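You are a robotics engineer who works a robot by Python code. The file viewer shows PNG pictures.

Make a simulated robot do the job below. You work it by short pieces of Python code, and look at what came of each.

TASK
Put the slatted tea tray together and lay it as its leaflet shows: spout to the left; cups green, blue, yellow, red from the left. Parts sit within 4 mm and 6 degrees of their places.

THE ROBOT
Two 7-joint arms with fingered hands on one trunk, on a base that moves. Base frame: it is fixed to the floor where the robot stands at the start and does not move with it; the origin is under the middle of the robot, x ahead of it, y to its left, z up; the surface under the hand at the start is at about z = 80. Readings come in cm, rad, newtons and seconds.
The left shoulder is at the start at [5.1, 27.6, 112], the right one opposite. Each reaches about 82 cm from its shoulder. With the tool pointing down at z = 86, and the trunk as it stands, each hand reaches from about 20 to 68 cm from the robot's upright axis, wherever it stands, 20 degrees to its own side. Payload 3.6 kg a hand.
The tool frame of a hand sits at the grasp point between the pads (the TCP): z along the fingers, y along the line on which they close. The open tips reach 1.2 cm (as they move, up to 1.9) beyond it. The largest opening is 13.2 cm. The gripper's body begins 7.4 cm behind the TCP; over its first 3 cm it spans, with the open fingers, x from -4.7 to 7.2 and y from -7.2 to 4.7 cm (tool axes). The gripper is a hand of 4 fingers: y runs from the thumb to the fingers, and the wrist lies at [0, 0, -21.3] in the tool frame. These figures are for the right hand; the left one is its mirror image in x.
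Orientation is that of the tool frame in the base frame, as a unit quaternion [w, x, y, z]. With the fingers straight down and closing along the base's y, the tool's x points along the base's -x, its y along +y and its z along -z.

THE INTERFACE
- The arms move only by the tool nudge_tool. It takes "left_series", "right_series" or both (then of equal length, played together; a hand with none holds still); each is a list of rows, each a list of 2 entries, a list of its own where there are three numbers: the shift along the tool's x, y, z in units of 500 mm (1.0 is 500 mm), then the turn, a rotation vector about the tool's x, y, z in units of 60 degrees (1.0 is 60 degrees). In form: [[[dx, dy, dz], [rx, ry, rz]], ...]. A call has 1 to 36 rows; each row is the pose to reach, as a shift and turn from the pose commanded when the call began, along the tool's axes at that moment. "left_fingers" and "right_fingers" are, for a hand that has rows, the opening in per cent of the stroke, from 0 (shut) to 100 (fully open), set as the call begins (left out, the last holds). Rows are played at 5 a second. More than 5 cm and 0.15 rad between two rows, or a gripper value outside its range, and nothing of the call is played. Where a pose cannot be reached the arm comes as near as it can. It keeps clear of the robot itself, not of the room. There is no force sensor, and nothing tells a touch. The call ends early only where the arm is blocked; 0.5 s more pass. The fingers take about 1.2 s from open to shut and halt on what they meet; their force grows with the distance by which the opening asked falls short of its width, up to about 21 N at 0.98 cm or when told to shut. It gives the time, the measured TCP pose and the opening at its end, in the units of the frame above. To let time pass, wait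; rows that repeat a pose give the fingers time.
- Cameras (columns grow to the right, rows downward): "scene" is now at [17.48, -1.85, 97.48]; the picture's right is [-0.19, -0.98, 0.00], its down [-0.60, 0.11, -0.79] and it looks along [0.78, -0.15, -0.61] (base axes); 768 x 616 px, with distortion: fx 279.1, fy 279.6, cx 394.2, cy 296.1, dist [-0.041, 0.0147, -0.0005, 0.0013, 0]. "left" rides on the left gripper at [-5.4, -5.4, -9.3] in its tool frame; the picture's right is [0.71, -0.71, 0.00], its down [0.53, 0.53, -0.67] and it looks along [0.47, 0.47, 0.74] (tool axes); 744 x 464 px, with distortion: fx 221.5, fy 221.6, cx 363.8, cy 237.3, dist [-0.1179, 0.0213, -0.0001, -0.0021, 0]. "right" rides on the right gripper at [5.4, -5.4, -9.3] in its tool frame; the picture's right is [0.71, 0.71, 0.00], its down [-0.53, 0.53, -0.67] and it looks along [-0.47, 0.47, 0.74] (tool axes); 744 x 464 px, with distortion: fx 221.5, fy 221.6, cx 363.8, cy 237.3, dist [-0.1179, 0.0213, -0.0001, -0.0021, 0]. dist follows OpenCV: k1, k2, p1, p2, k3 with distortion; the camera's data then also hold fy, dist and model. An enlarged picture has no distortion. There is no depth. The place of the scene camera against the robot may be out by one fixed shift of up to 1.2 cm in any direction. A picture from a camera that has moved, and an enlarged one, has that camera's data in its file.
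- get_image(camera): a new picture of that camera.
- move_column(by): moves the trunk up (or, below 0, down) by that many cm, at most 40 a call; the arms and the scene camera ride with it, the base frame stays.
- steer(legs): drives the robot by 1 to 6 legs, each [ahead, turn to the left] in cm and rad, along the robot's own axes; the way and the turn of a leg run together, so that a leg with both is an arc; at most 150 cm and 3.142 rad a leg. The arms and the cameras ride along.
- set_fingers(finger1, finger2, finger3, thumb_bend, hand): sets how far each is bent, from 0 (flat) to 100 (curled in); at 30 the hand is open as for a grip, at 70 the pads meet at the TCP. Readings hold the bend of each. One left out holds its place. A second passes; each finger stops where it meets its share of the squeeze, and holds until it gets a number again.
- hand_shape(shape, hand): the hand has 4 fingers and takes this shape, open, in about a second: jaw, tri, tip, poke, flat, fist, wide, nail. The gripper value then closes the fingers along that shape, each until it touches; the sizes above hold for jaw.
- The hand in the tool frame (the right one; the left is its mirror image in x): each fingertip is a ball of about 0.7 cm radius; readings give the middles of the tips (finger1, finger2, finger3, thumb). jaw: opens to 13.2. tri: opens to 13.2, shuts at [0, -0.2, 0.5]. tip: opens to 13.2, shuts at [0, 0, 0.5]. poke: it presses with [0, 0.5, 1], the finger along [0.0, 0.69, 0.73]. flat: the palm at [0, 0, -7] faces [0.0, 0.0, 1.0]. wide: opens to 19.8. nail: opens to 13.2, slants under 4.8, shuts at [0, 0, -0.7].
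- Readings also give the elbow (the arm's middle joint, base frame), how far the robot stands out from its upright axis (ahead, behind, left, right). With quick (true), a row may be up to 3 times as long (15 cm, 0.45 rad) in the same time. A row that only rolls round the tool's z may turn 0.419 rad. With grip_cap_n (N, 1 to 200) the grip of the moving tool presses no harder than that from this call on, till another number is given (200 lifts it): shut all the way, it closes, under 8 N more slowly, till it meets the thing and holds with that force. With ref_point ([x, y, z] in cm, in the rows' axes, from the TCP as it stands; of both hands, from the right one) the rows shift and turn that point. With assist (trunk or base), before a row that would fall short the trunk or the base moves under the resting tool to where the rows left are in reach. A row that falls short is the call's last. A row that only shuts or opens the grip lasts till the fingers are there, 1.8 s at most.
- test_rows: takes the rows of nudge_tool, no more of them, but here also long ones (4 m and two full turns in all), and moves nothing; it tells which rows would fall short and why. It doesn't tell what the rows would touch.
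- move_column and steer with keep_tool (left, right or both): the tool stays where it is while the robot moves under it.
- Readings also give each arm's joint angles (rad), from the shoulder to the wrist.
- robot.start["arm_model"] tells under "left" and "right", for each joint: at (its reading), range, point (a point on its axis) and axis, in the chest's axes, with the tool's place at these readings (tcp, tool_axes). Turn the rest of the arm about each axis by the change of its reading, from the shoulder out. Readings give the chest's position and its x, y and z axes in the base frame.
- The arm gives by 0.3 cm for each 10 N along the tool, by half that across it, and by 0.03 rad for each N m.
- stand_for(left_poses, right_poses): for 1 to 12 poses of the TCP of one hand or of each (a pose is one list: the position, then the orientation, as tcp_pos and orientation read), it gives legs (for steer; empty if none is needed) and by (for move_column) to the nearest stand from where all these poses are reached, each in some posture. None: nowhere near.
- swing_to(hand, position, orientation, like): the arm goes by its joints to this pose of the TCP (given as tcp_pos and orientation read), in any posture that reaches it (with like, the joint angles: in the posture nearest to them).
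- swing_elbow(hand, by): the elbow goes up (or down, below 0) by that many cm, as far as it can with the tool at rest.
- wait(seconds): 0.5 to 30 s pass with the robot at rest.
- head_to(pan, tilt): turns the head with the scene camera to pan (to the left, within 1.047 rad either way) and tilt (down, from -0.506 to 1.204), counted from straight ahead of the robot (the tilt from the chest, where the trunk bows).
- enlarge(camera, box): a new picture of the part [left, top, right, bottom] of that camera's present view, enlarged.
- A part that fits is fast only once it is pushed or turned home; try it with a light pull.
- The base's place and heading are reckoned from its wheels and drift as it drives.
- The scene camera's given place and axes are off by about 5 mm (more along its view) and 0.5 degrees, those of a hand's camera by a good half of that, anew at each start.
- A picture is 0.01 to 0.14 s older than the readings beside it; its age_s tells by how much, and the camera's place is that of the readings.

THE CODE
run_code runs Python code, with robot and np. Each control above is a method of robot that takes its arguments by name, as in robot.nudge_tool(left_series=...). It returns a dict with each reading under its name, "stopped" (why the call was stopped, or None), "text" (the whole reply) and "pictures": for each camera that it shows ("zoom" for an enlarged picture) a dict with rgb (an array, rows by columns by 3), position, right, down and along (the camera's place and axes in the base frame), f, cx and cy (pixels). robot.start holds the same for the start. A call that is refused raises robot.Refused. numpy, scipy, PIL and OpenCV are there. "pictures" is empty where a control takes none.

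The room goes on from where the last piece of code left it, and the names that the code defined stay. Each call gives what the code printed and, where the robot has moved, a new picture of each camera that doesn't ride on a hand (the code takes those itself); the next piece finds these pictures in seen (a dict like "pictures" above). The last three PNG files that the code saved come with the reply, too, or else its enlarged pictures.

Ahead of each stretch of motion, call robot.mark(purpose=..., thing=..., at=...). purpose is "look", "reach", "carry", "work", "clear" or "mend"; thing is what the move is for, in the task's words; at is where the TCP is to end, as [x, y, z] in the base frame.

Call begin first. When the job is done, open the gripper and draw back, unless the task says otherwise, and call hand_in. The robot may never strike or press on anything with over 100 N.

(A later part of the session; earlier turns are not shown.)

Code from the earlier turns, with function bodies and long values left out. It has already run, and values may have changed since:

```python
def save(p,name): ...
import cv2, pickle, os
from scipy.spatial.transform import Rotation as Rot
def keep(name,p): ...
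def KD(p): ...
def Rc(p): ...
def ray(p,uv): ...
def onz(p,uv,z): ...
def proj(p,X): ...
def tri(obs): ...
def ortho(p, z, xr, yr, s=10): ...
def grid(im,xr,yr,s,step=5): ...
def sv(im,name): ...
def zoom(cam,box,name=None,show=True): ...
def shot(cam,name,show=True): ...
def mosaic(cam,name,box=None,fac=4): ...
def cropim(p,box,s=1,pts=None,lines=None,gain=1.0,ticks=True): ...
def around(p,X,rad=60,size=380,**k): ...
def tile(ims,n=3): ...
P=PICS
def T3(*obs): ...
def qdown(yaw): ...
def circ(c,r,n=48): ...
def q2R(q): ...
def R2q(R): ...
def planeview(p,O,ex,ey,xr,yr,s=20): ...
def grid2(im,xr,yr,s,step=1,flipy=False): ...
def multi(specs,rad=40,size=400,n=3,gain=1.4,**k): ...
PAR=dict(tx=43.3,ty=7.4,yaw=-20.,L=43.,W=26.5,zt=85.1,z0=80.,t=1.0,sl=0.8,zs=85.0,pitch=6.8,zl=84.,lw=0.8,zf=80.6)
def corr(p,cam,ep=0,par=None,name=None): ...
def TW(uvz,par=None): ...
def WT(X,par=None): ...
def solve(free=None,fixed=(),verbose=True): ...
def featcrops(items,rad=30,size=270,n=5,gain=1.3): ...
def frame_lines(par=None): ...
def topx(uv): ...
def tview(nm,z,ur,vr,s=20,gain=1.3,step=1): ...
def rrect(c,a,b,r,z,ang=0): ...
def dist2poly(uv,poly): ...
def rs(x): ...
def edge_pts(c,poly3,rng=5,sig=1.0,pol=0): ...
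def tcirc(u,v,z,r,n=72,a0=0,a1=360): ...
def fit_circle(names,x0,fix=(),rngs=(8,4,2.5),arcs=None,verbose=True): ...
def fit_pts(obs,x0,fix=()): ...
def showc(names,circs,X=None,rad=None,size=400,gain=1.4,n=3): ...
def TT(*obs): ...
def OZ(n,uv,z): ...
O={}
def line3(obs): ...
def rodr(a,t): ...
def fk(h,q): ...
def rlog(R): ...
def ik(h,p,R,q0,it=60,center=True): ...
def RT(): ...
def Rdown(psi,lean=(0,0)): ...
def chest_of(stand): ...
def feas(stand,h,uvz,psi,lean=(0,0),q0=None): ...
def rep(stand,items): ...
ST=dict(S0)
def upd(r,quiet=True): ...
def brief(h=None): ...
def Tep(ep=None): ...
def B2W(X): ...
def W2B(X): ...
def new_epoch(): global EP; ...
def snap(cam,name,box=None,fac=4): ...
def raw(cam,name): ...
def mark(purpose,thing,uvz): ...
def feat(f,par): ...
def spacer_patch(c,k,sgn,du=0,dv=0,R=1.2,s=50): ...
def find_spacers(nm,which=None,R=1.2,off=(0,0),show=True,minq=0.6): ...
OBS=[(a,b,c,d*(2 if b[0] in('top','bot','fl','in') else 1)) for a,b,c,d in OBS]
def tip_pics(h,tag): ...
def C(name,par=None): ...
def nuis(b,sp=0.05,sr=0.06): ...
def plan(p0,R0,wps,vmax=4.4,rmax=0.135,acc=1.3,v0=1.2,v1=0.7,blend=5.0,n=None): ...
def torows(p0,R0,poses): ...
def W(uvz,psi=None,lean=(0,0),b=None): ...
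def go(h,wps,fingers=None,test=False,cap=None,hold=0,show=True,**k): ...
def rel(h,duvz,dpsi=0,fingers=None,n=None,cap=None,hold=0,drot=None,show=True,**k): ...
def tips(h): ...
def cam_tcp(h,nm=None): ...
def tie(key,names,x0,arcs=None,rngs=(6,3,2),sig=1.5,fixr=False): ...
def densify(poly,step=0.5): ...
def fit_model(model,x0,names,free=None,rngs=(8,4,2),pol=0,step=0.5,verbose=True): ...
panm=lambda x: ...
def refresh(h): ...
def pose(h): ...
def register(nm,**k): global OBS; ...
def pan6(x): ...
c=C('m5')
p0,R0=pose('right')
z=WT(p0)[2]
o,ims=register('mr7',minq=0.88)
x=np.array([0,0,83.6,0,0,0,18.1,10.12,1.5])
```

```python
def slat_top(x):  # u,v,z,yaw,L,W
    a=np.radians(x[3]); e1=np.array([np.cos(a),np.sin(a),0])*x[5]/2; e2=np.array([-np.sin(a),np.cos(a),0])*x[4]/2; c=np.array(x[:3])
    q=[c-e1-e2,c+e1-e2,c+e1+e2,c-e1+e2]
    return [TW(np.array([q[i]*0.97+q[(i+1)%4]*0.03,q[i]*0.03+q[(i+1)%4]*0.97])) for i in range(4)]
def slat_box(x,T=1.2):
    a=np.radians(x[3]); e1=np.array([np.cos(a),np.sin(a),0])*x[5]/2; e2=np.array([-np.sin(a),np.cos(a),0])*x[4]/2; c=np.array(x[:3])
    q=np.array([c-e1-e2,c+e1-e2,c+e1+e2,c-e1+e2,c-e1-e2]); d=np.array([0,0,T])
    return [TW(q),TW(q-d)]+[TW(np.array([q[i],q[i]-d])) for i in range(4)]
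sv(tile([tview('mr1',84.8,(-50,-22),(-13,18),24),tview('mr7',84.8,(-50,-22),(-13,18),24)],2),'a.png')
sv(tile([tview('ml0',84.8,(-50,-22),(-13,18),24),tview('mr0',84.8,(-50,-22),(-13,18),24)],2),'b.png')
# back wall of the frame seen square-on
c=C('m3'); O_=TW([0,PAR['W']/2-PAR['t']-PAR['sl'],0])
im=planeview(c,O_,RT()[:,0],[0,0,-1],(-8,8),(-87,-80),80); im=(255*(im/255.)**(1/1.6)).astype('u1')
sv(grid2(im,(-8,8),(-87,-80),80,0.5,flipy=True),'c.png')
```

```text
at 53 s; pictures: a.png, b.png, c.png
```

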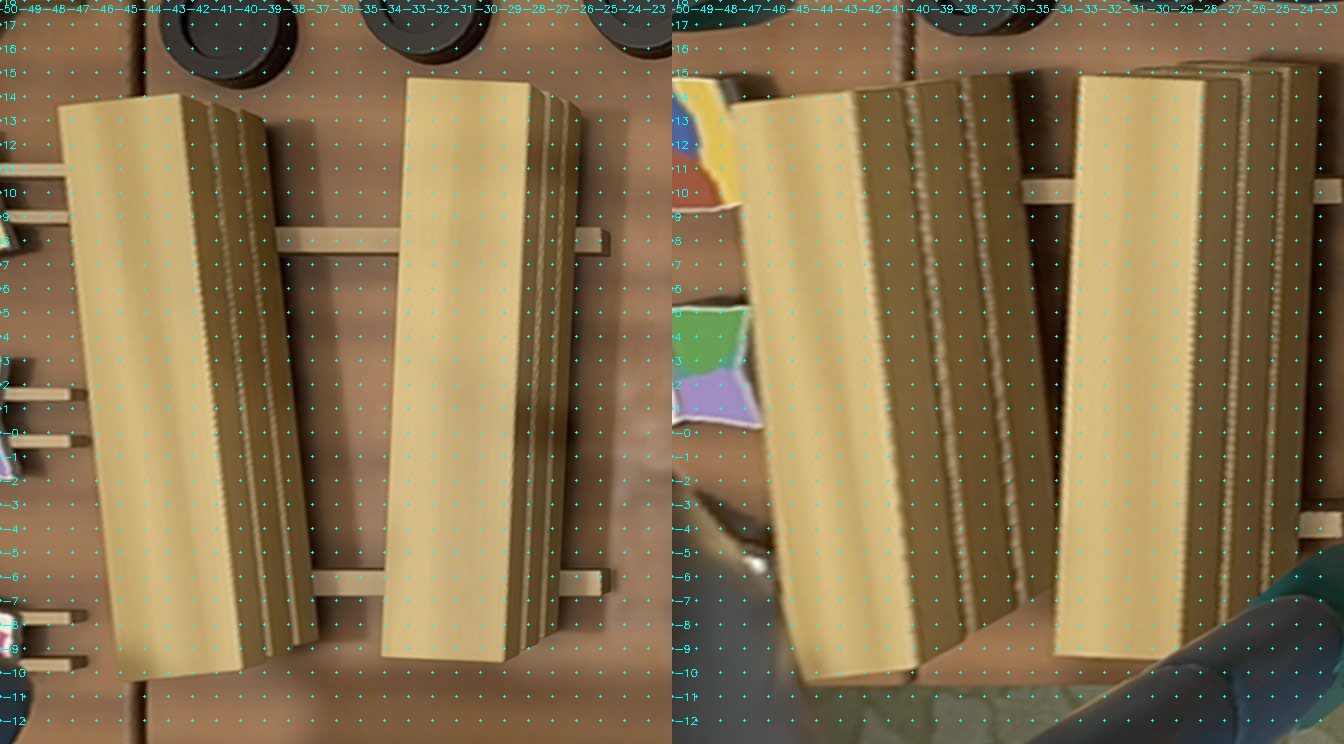

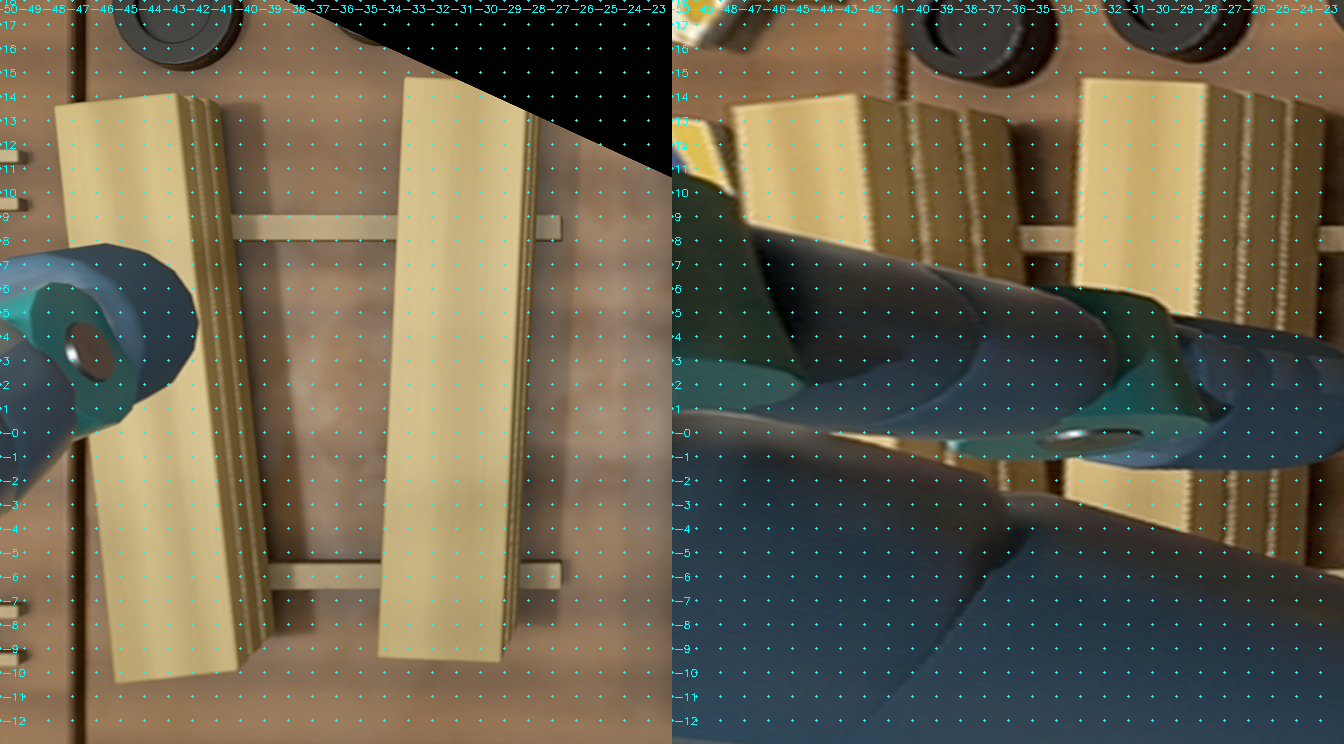

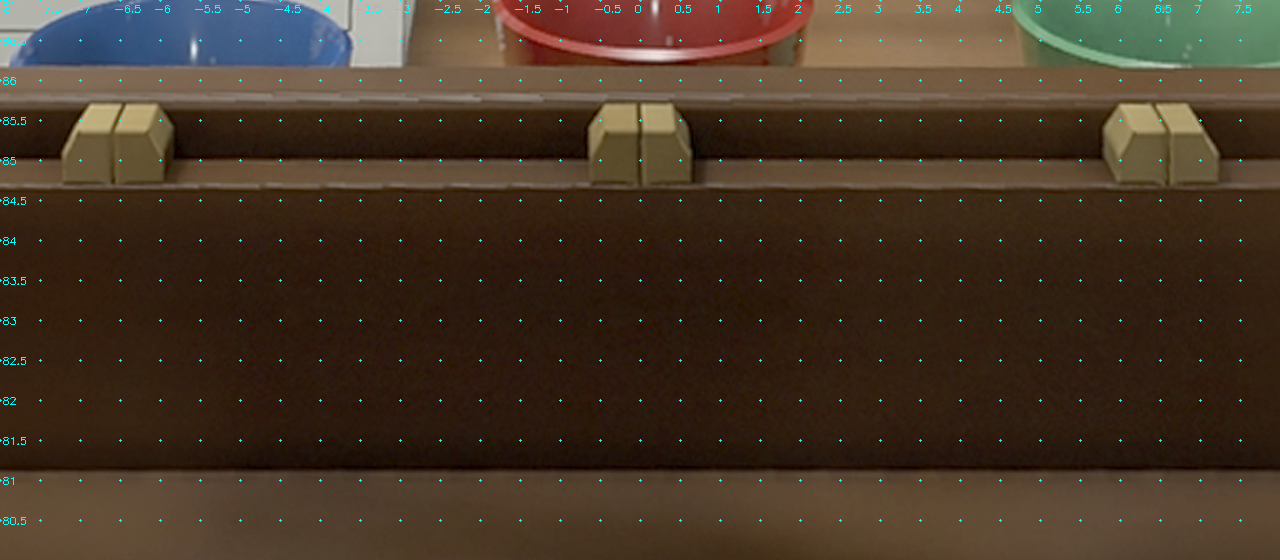

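```python
PAR['zl']=84.72
SA=fit_model(slat_top,[-31.45,2.65,84.8,-2.6,24.15,5.1],['mr1','mr7','ml0','m3','m2'],rngs=(4,3,2))
SB=fit_model(slat_top,[-44.0,1.9,84.8,5.9,24.15,5.1],['mr1','mr7','ml0','m2'],rngs=(4,3,2))
def sideview(nm,x,side=1,s=55,zr=(80,86),ar=(-13,13)):
    a=np.radians(x[3]); e1=np.array([np.cos(a),np.sin(a),0]); e2=np.array([-np.sin(a),np.cos(a),0]); c=np.array([x[0],x[1],0])+side*e1*x[5]/2
    im=planeview(C(nm),TW(c),RT()@e2,[0,0,-1],ar,(-zr[1],-zr[0]),s); im=(255*(im/255.)**(1/1.4)).astype('u1')
    return grid2(im,ar,(-zr[1],-zr[0]),s,1,flipy=True)
sv(np.vstack([sideview('m3',SA,s=52),sideview('mr7',SA,s=52),sideview('mr7',SB,s=52)]),'a.png')
O['lid']=fit_circle(['mr7','mr1','m3','m1'],[0.4,37.3,81.1,3.0],rngs=(6,3,2))
sv(tile(showc(['mr7','mr1','m3'],[O['lid']],size=450),3),'b.png')
```

```text
[-31.62   2.63  84.65  -2.61  24.29   4.28] inl 294/305
[-44.03   1.84  84.61   6.16  24.33   5.16] inl 389/423
[ 0.56 37.21 81.06  2.91] inl 224/258
at 53 s; pictures: a.png, b.png
```

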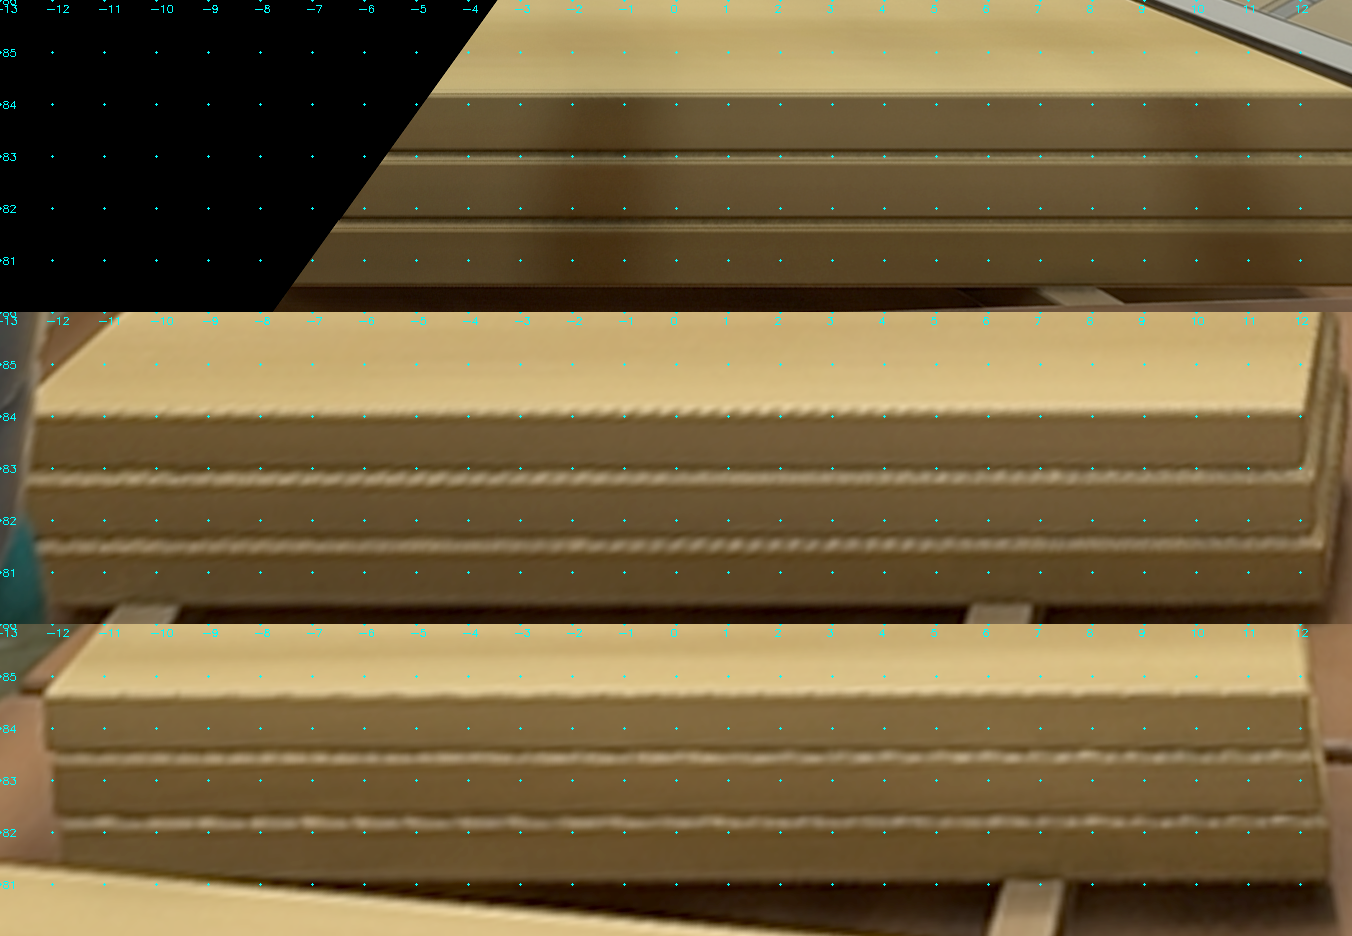

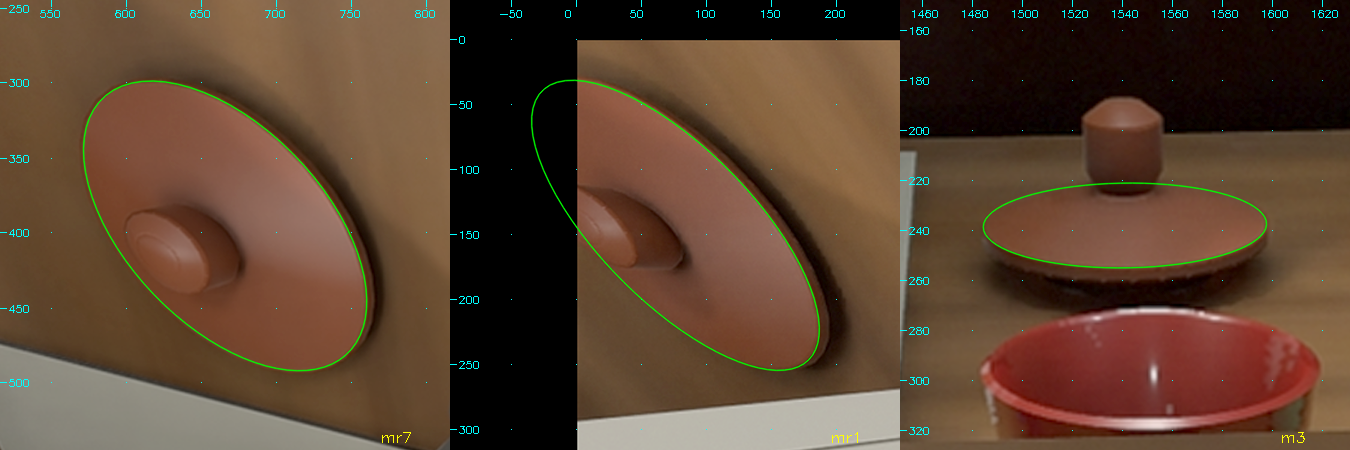

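```python
mark('reach','slat',[-31.5,2.6,85.5])
hd=ST['robot x, y, heading'][2]+np.radians(PAR['e1_a']); tgt=np.radians(PAR['yaw']+2)
r=upd(robot.steer(legs=[[0.,float(tgt-hd)]])); new_epoch()
r=upd(robot.head_to(pan=0.05,tilt=0.62)); brief()
print('stand',WT(B2W(list(ST['robot x, y, heading'][:2])+[0])))
snap('scene','m8',[0,150,768,480],3); o,i1=register('m8',R=1.8,minq=0.88); print(len(o))
snap('right','mr8',[0,0,744,340],3); o,i2=register('mr8',R=1.8,minq=0.88); print(len(o))
snap('left','ml8',[0,0,744,340],3); o,i3=register('ml8',R=1.8,minq=0.88); print(len(o))
solve(fixed=('zl',))
sv(cv2.resize(tile(i1+i2+i3,8),None,fx=0.48,fy=0.48,interpolation=cv2.INTER_AREA),'a.png')
sv(tview('mr8',84,(0,52),(-16,32),20,step=2),'b.png')
sv(tview('ml8',84.7,(-52,10),(-16,32),20,step=2),'c.png')
```

```text
t 57.5 base [8.78, 19.77, -0.351] chest z 109.98
  left uvz [-33.37  12.25 113.51] psi 0.84 lean [0.04 0.13] w 13.21 elbow [-47. -10. 122.] q [1.733, 1.138, -1.052, 1.351, -1.344, 2.007, -0.899]
  right uvz [ 30.49   5.33 100.8 ] psi 25.34 lean [-0.1  0.3] w 11.5 elbow [ 53. -13. 117.] q [1.389, 1.323, -0.967, 1.944, 1.796, -1.754, -1.033]
stand [  0.368 -37.176   0.   ]
20
10
10
cost 28.134649770845023 n 188
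tx=43.41(0.12), ty=7.26(0.11), yaw=-20.48(0.11), L=41.97(0.06), W=26.90(0.07), zt=85.42(0.17), z0=80.35(0.31), t=1.19(0.03), sl=0.78(0.04), zs=85.38(0.16), pitch=6.60(0.01), lw=0.73(0.16), zf=81.08(0.23), scene_px=-0.00(0.07), scene_rx=0.31(0.04), scene_py=-0.01(0.31), scene_ry=-0.46(0.09), scene_pz=-0.11(0.21), scene_rz=0.08(0.07), left_px=0.13(0.13), left_rx=0.07(0.17), left_py=0.10(0.16), left_ry=-0.04(0.13), left_pz=-0.05(0.15), left_rz=-0.12(0.12), right_px=-0.12(0.11), right_rx=0.23(0.10), right_py=-0.01(0.13), right_ry=-0.02(0.11), right_pz=0.19(0.14), right_rz=0.29(0.09), sh_x=0.11(0.13), sh_y=0.31(0.12), sh_z=0.25(0.37), e1_x=-0.22(0.07), e1_y=0.47(0.07), e1_a=0.45(0.06), so=-0.03(0.04), red_x=62.93(0.15), red_y=-0.54(0.12), red_z=83.69(0.17), green_x=59.39(0.14), green_y=-8.10(0.12), green_z=83.71(0.17), blue_x=63.28(0.16), blue_y=7.05(0.13), blue_z=83.63(0.23), e2_x=-0.23(0.07), e2_y=0.42(0.06), e2_a=0.29(0.07)
at 57 s; pictures: scene, a.png, b.png, c.png
```

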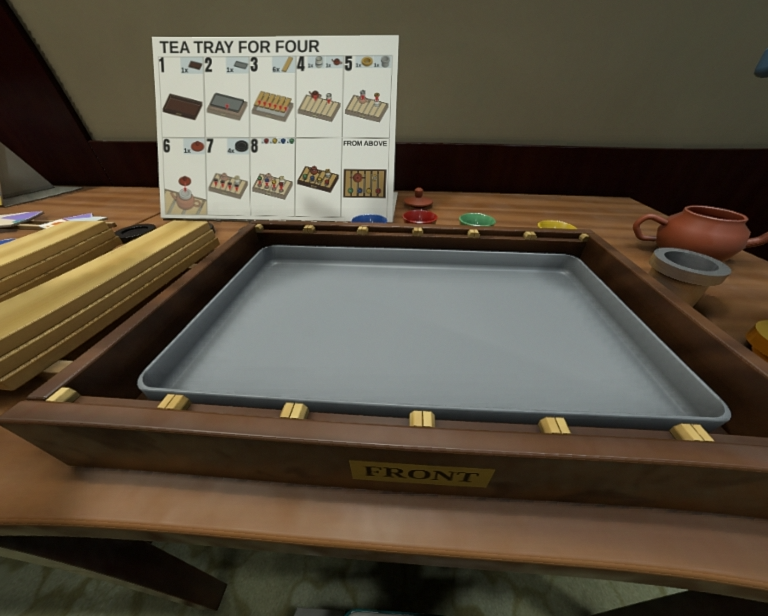

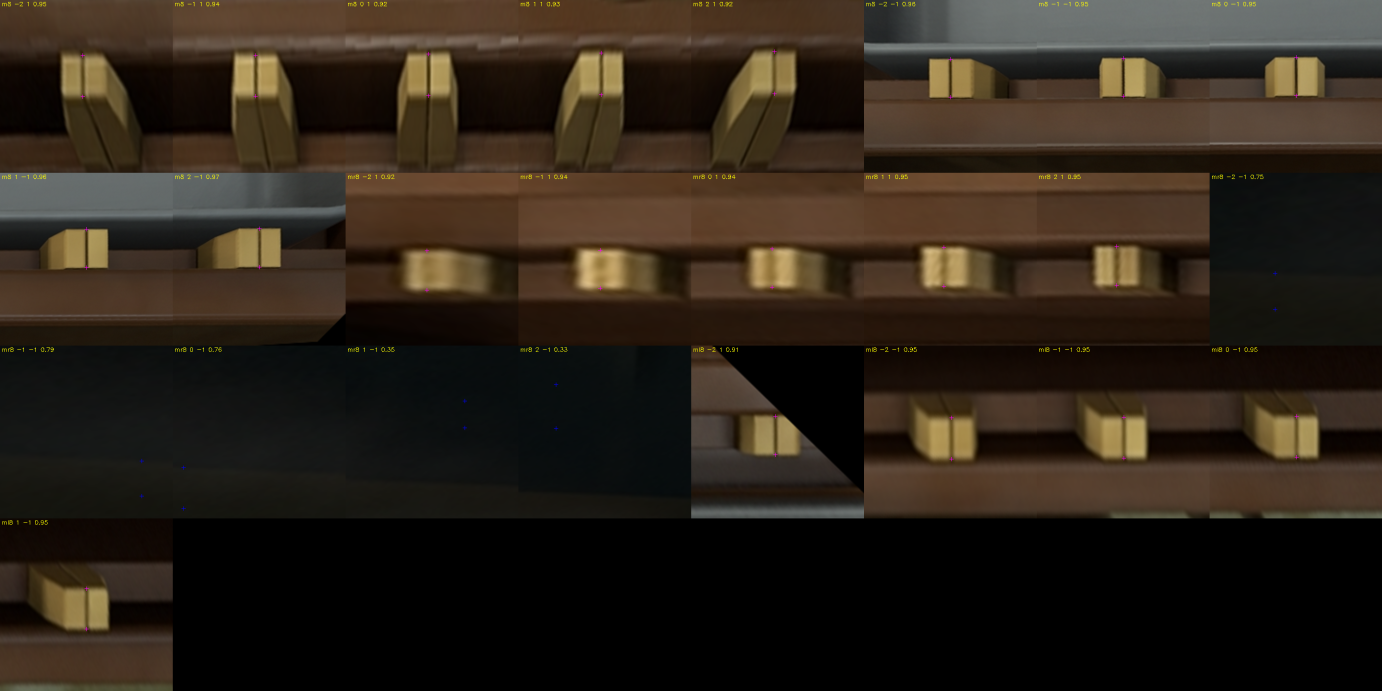

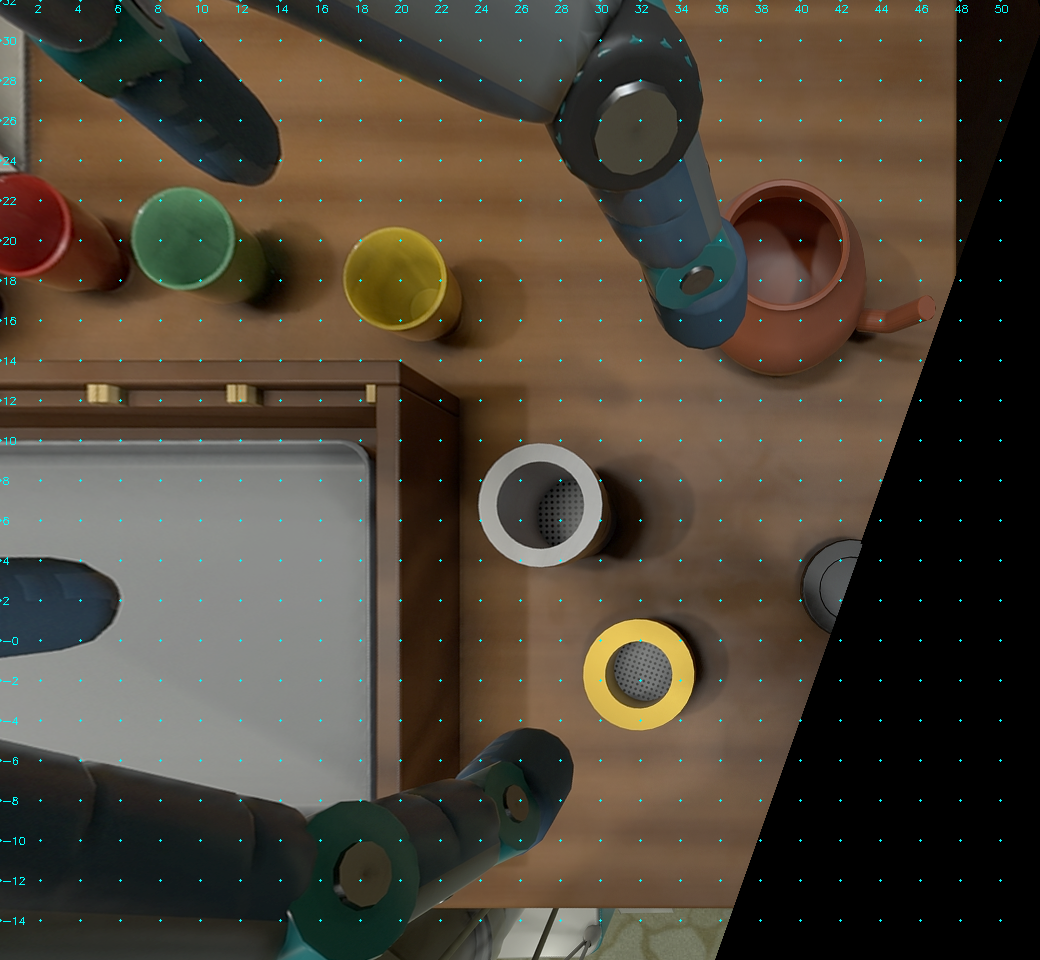

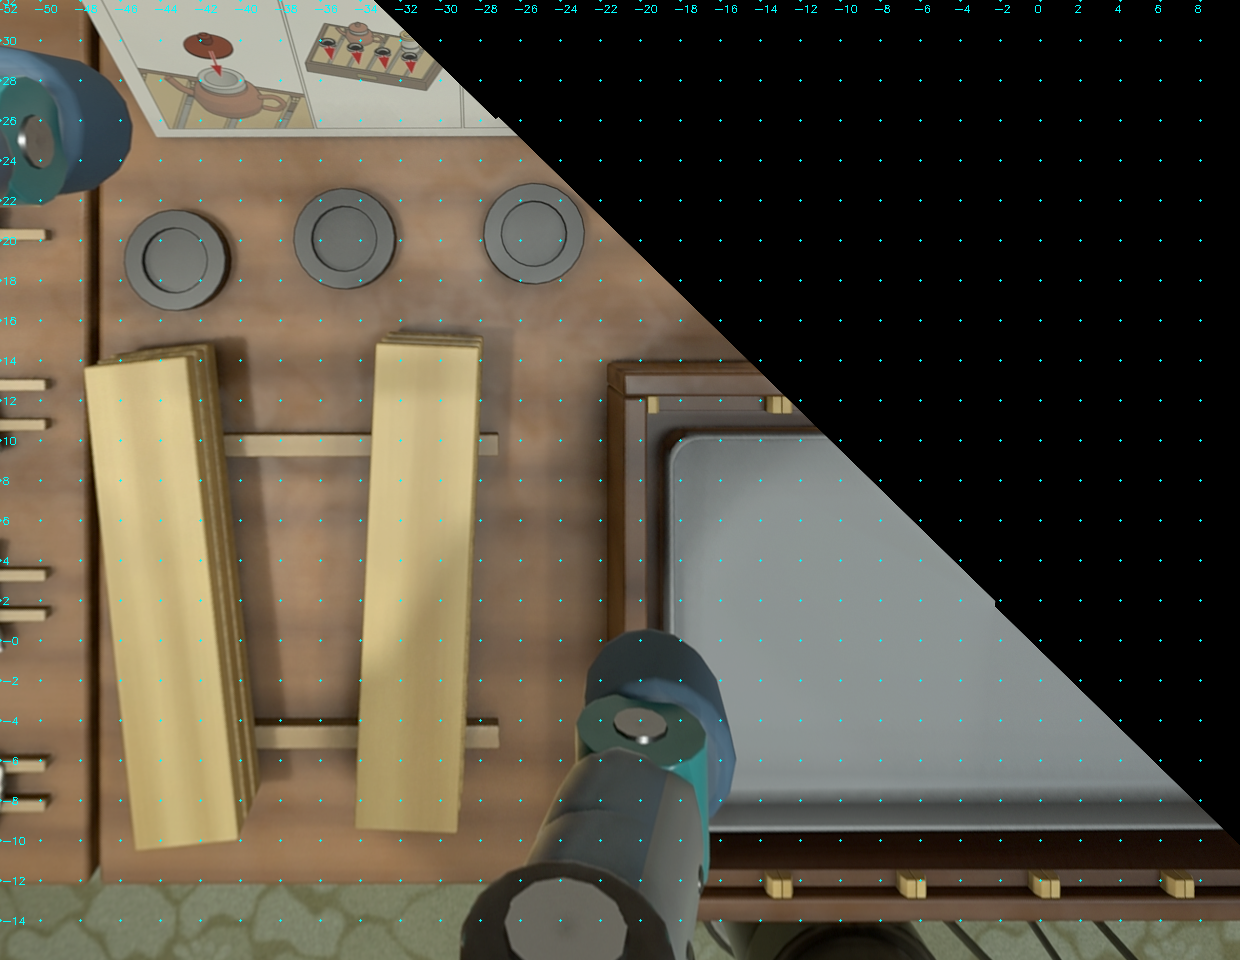

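```python
SA=fit_model(slat_top,[-31.3,2.65,84.65,-2.6,24.3,5.2],['mr1','ml0','ml8','mr7'],rngs=(4,3,2))
SB=fit_model(slat_top,[-44.0,1.85,84.65,6.0,24.3,5.2],['mr1','ml0','ml8','mr7'],rngs=(4,3,2))
O['pot']=fit_circle(['mr8','m8','m1','m3'],[38.5,17.0,86.6,2.85],rngs=(8,4,2))
O['inf']=fit_circle(['mr8','m8','m1','mr0'],[27.6,6.6,85.2,2.95],rngs=(6,3,2))
O['str']=fit_circle(['mr8','m1','m3'],[31.5,-1.8,82.2,3.0],rngs=(10,4,2))
sv(tile(showc(['mr8','m8','m1'],[O['pot']],size=400)+showc(['mr8','m3','m1'],[O['str']],size=400),3),'a.png')
def go2(wl,wr,fl=None,fr=None,test=False,**k):
    pl=pose('left'); pr=pose('right'); n=max(len(plan(*pl,wl,**k)),len(plan(*pr,wr,**k)))
    a=plan(*pl,wl,n=n,**k); b=plan(*pr,wr,n=n,**k); kw=dict(left_series=torows(*pl,a),right_series=torows(*pr,b))
    if test: print(n,'rows',robot.test_rows(**kw)['text']); return
    if fl is not None: kw['left_fingers']=float(fl)
    if fr is not None: kw['right_fingers']=float(fr)
    r=upd(robot.nudge_tool(**kw)); print(n,'rows; miss',np.round(RT().T@(pose('left')[0]-a[-1][0]),2),np.round(RT().T@(pose('right')[0]-b[-1][0]),2)); brief()
wl=[W([SA[0],SA[1],89.5],-45+SA[3])]; wr=[W([38.5,16.8,97],25)]
go2(wl,wr,test=True)
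```

```text
[-31.21   2.6   84.62  -2.56  24.3    5.13] inl 385/435
[-44.     1.83  84.66   6.2   24.28   5.15] inl 418/431
[39.03 18.29 86.42  2.84] inl 246/254
[27.49  6.6  85.21  2.94] inl 269/281
[31.57 -1.98 82.41  2.94] inl 216/219
10 rows every row is in reach
left fingertips at the last pose, as now bent (base frame): [[59.8, 28.3, 89.2], [63.9, 37.8, 89.2], [54.4, 41.9, 89.2], [50.3, 32.4, 89.2]]
right fingertips at the last pose, as now bent (base frame): [[39.4, -35.6, 96.5], [45.3, -28.7, 96.4], [52.2, -34.7, 96.5], [46.3, -41.6, 96.4]]
at 57 s; pictures: scene, a.png
```

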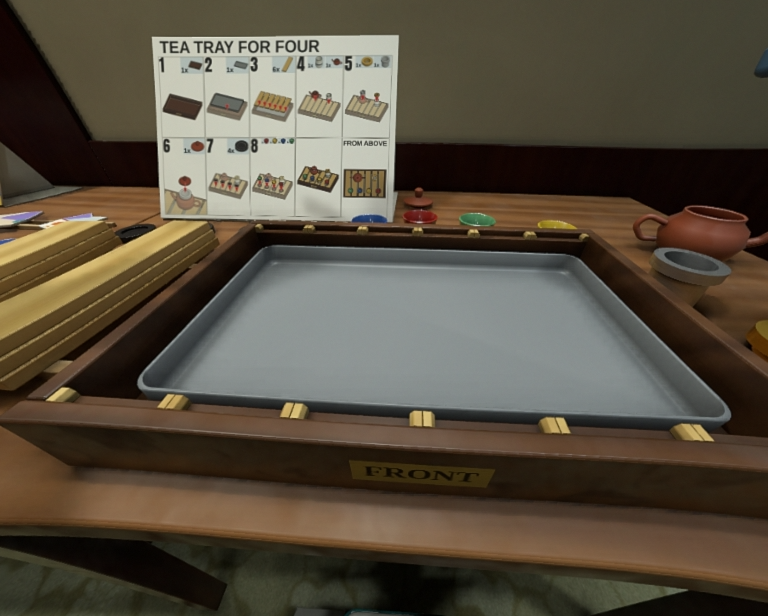

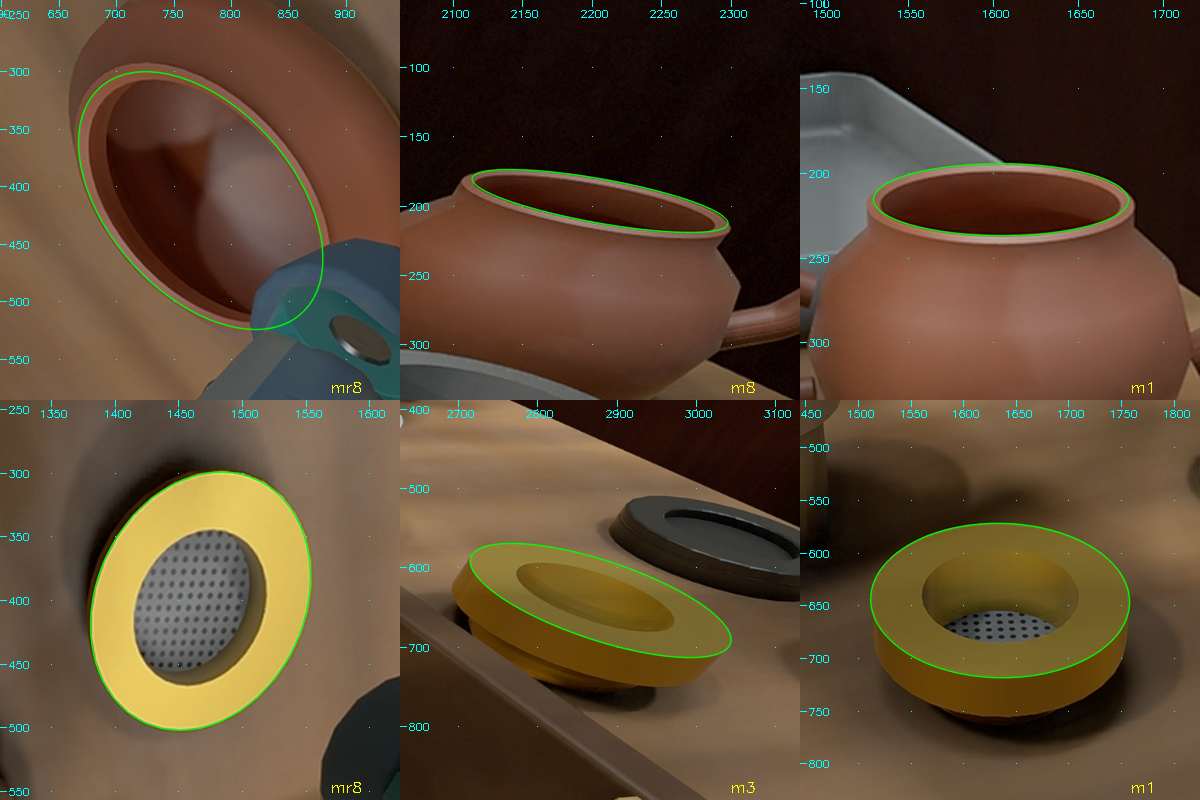

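```python
mark('reach','slat',[SA[0],SA[1],85.3])
wl=[W([SA[0],SA[1],89.5],-45+SA[3])]; wr=[W([38.9,18.0,97],25)]
go2(wl,wr,fl=71); tips('left')
snap('left','ml9',[0,40,744,330],3); nuis('ml9')
sv(cropim(C('ml9'),[0,0,P['ml9']['rgb'].shape[1],P['ml9']['rgb'].shape[0]],0.52,lines=slat_box(SA),gain=1.2),'a.png')
x=fit_model(slat_top,SA,['ml9'],free=[0,1,2,3],rngs=(8,4,2))
```

```text
10 rows; miss [ 0.1  -0.14  0.26] [0.12 0.14 0.06]
t 60.6 base [8.78, 19.77, -0.349] chest z 109.99
  left uvz [-31.11   2.47  89.76] psi -47.30 lean [0.02 0.1 ] w 9.05 elbow [-54. -15. 115.] q [1.372, 1.361, -1.312, 2.094, -1.496, 1.412, -1.389]
  right uvz [39.02 18.14 97.06] psi 25.20 lean [0.01 0.03] w 11.5 elbow [ 49.  -9. 114.] q [1.374, 1.143, -1.042, 1.288, 1.592, -1.728, -1.555]
  tips [[-5.26, 0.03, 0.52], [-0.04, 5.32, 0.5], [5.37, 0.04, 0.55], [0.02, -5.25, 0.43]] bend [42.0, 42.0, 42.0, 43.0]
[-31.22   2.53  84.75  -2.57  24.3    5.13] inl 79/81
at 61 s; pictures: scene, a.png
```

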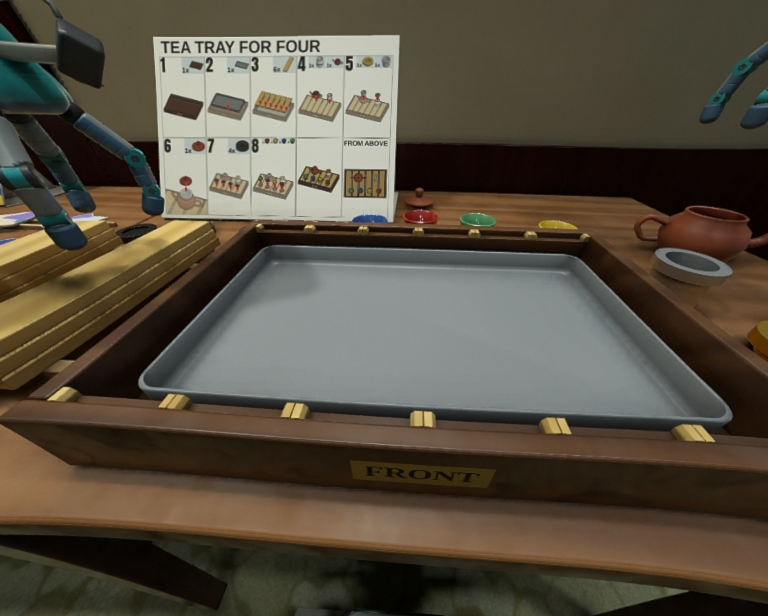

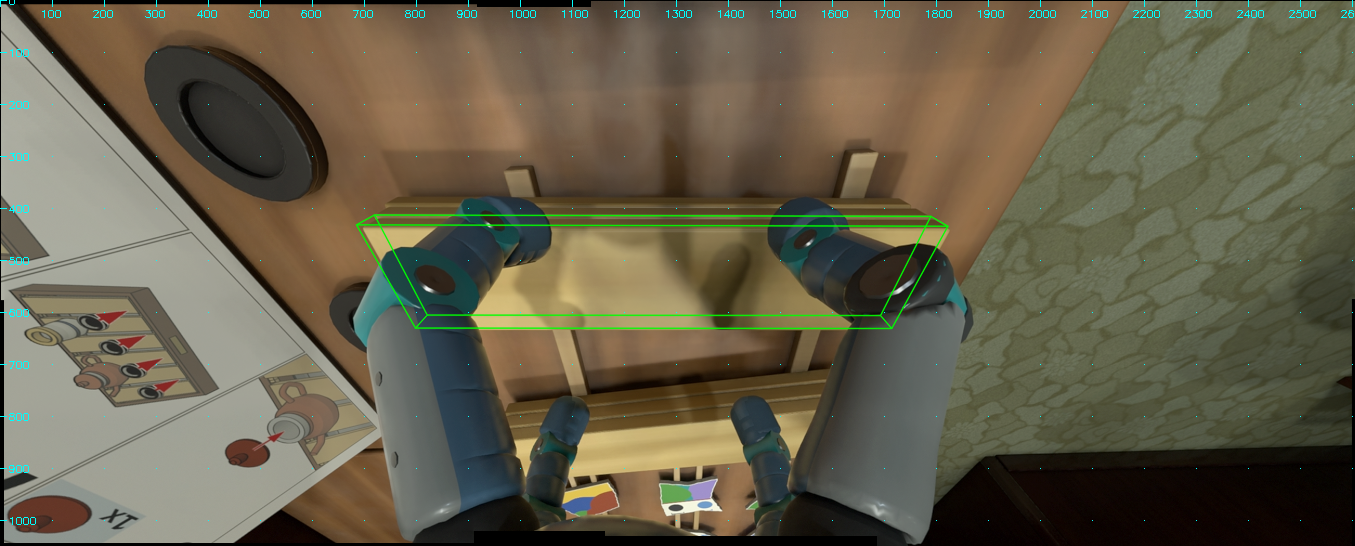

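```python
go('left',[W([-31.21,2.57,84.95],-45-2.57)],v1=0.4,v0=0.8)
rel('left',[0,0,0],fingers=0,n=1,cap=12); t=tips('left')
snap('left','ml10',[0,100,744,300],3); nuis('ml10')
x=fit_model(slat_top,[-31.21,2.57,84.7,-2.57,24.3,5.15],['ml10'],free=[0,1,2,3],rngs=(10,4,2))
sv(cropim(C('ml10'),[0,0,P['ml10']['rgb'].shape[1],P['ml10']['rgb'].shape[0]],0.52,lines=slat_box(x),gain=1.2),'a.png')
z=zoom('scene',[0,180,200,340],'z1')
```

```text
4 rows; miss [-0.09  0.1   0.07]
t 61.9 base [8.78, 19.77, -0.349] chest z 109.99
  left uvz [-31.3    2.67  85.02] psi -47.86 lean [ 0.04 -0.22] w 9.05 elbow [-54. -15. 113.] q [1.281, 1.323, -1.353, 2.08, -1.609, 1.333, -1.384]
1 rows; miss [-0.01 -0.01  0.03]
t 63.3 base [8.78, 19.77, -0.349] chest z 109.99
  left uvz [-31.31   2.66  85.05] psi -47.87 lean [ 0.04 -0.23] w 7.19 elbow [-54. -15. 113.] q [1.283, 1.323, -1.353, 2.08, -1.609, 1.333, -1.384]
  tips [[-4.34, 0.03, 0.49], [0.02, 4.2, 0.49], [4.15, -0.02, 0.5], [0.08, -4.39, 0.5]] bend [48.0, 49.0, 49.0, 48.0]
[-31.17   2.52  84.67  -2.32  24.3    5.15] inl 62/72
at 63 s; pictures: scene, a.png, z1.png
```

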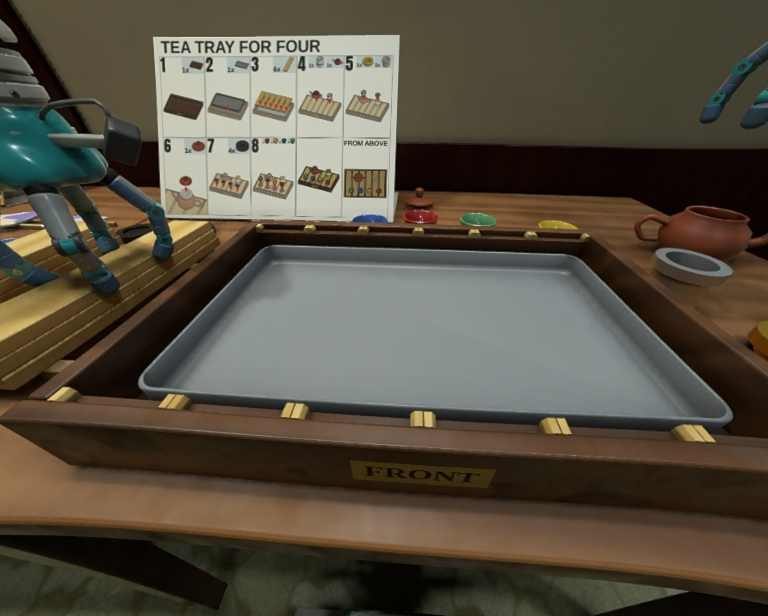

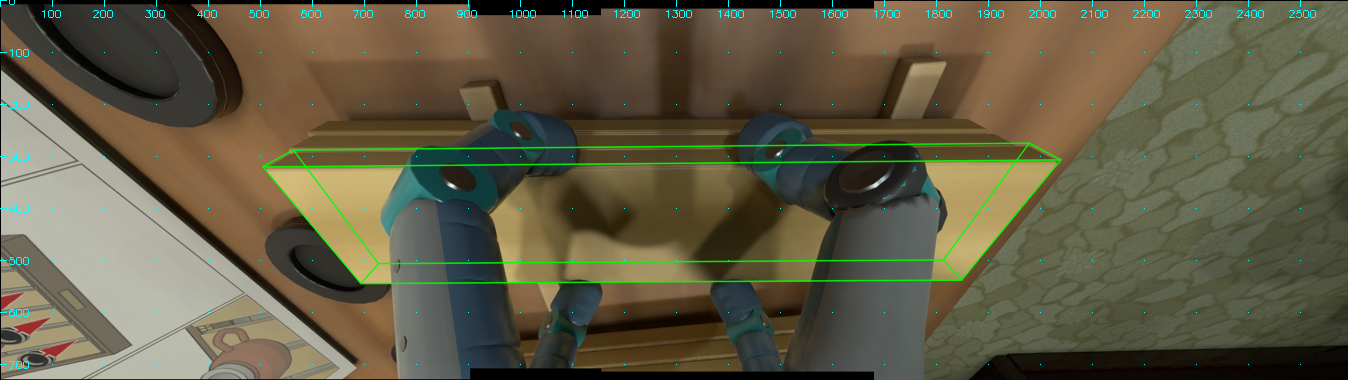

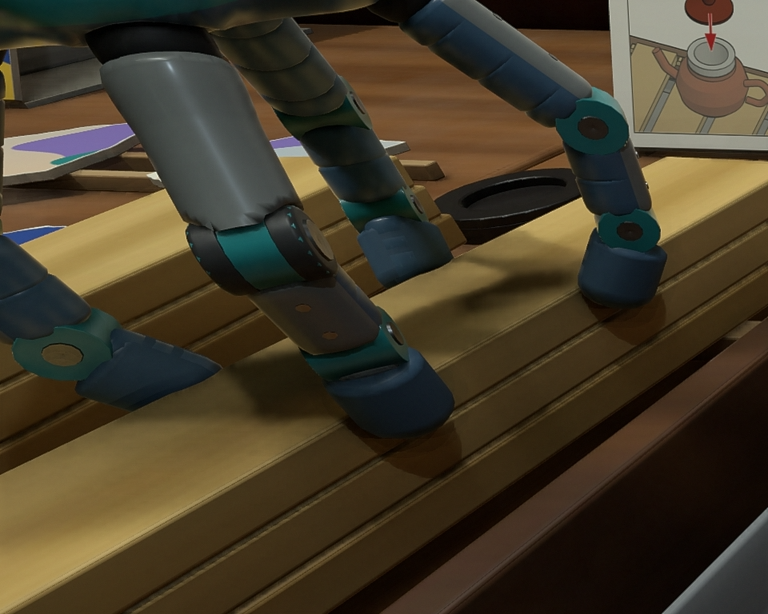

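```python
mark('carry','slat',[16.5,0,86.3])
rel('left',[0,0,3.0],v0=0.6); t=tips('left')
def slat6(x):  # u,v,z,yaw,pitch(about u),roll(about v),L,W
    R=Rot.from_euler('zxy',x[3:6],degrees=True).as_matrix(); a,b=x[7]/2,x[6]/2
    q=np.array([[-a,-b,0],[a,-b,0],[a,b,0],[-a,b,0]])@R.T+x[:3]
    return [TW(np.array([q[i]*0.97+q[(i+1)%4]*0.03,q[i]*0.03+q[(i+1)%4]*0.97])) for i in range(4)]
def slat6box(x,T=1.2):
    R=Rot.from_euler('zxy',x[3:6],degrees=True).as_matrix(); a,b=x[7]/2,x[6]/2
    q=np.array([[-a,-b,0],[a,-b,0],[a,b,0],[-a,b,0],[-a,-b,0]])@R.T+x[:3]; d=R[:,2]*T
    return [TW(q),TW(q-d)]+[TW(np.array([q[i],q[i]-d])) for i in range(4)]
snap('left','ml11',[0,100,744,300],3); nuis('ml11')
x=fit_model(slat6,[-31.2,2.55,87.67,-2.4,0,0,24.3,5.15],['ml11'],free=range(6),rngs=(12,4,2))
sv(cropim(C('ml11'),[0,0,P['ml11']['rgb'].shape[1],P['ml11']['rgb'].shape[0]],0.52,lines=slat6box(x),gain=1.2),'a.png')
```

```text
3 rows; miss [-0.14 -0.08 -0.11]
t 64.4 base [8.78, 19.77, -0.349] chest z 109.99
  left uvz [-31.45   2.57  87.94] psi -47.85 lean [ 0.01 -0.26] w 7.18 elbow [-54. -15. 115.] q [1.328, 1.354, -1.314, 2.094, -1.543, 1.384, -1.396]
  tips [[-4.34, 0.03, 0.49], [0.02, 4.2, 0.49], [4.15, -0.02, 0.5], [-0.05, -4.28, 0.55]] bend [48.0, 49.0, 49.0, 48.0]
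[-31.26   2.41  87.54  -2.25   0.16   0.42  24.3    5.15] inl 69/76
at 64 s; pictures: scene, a.png
```

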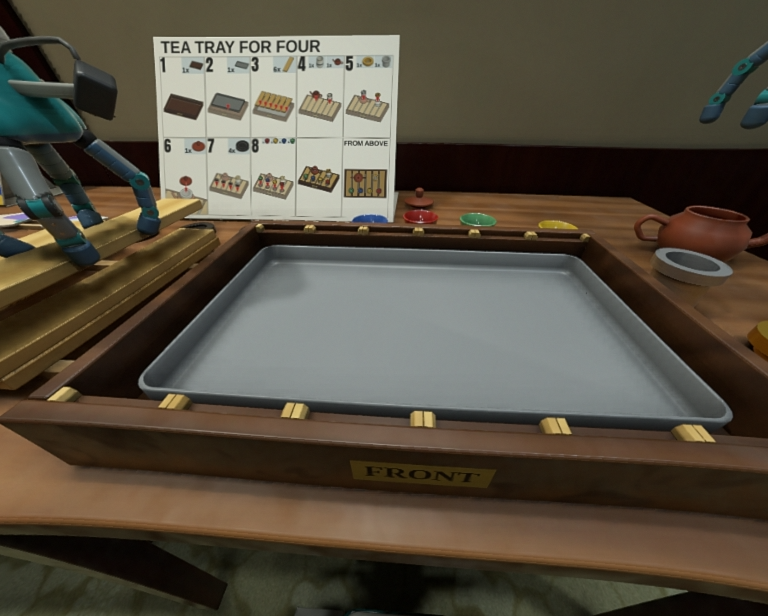

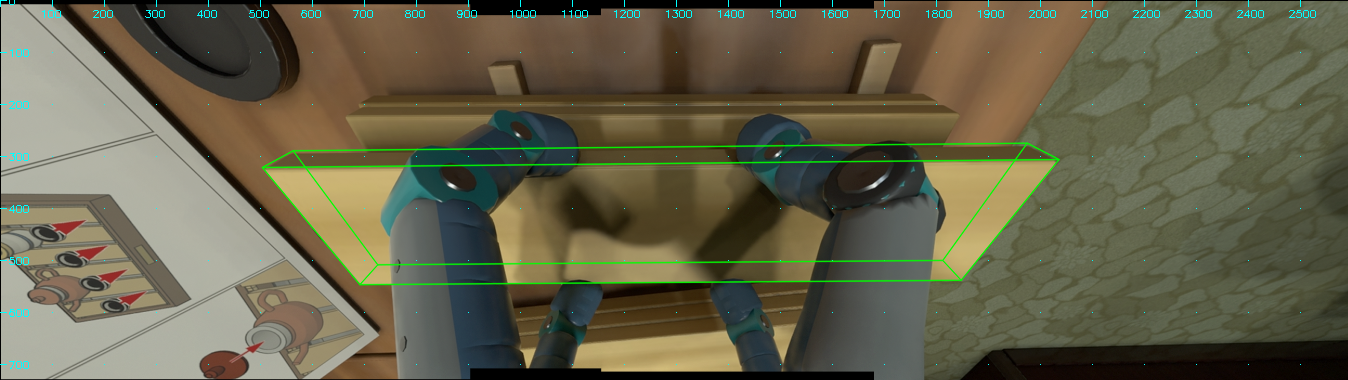

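```python
wp=[W([-27,2.2,89.3],None,b=4),W([13,0.15,89.3],-45.57,b=4),W([16.33,0.15,87.45],-45.57)]
go('left',wp,test=True)
go('left',wp,v0=1.0,v1=0.5); tips('left')
snap('left','ml12',[0,60,744,330],3); o,ims=register('ml12',minq=0.85); print(len(o))
sv(tile(ims,5),'b.png')
x=fit_model(slat6,[16.5,0,87.05,0,0,0,24.3,5.15],['ml12'],free=range(6),rngs=(14,4,2))
sv(cropim(C('ml12'),[0,0,P['ml12']['rgb'].shape[1],P['ml12']['rgb'].shape[0]],0.52,lines=slat6box(x),gain=1.2),'a.png')
```

```text
14 rows: left hand would fall short: row 13, 14 (row 13: the arm would meet the robot's body; short by 1.8 cm and 0.0 rad; no clear posture reaches the last pose from here; it does with the base 10.0 cm ahead and 0.0 to the left and the trunk moved by -30.0; it does with the tool turned by [-0.105, 0.244, 0.0] rad about the base axes; with assist the robot looks for a place from which the rows are in reach)
left fingertips at the last pose, as now bent (base frame): [[39.9, -12.6, 87.0], [42.0, -7.0, 87.0], [36.5, -5.0, 87.0], [34.2, -10.4, 87.0]]
15 rows; miss [-2.69  0.34  1.33]
t 67.4 base [8.78, 19.77, -0.349] chest z 109.69
  left uvz [13.64  0.49 88.78] psi -45.69 lean [0.04 0.02] w 7.14 elbow [-15.  -4. 112.] q [1.737, -0.003, -1.328, 1.208, -1.531, 1.503, -0.838]
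  tips [[-4.34, 0.03, 0.49], [0.02, 4.2, 0.49], [4.15, -0.02, 0.5], [-0.05, -4.28, 0.55]] bend [48.0, 49.0, 49.0, 47.0]
0
[16.53  0.55 86.94  0.44 -1.94  0.61 24.3   5.15] inl 32/39
at 67 s; pictures: scene, b.png, a.png
```

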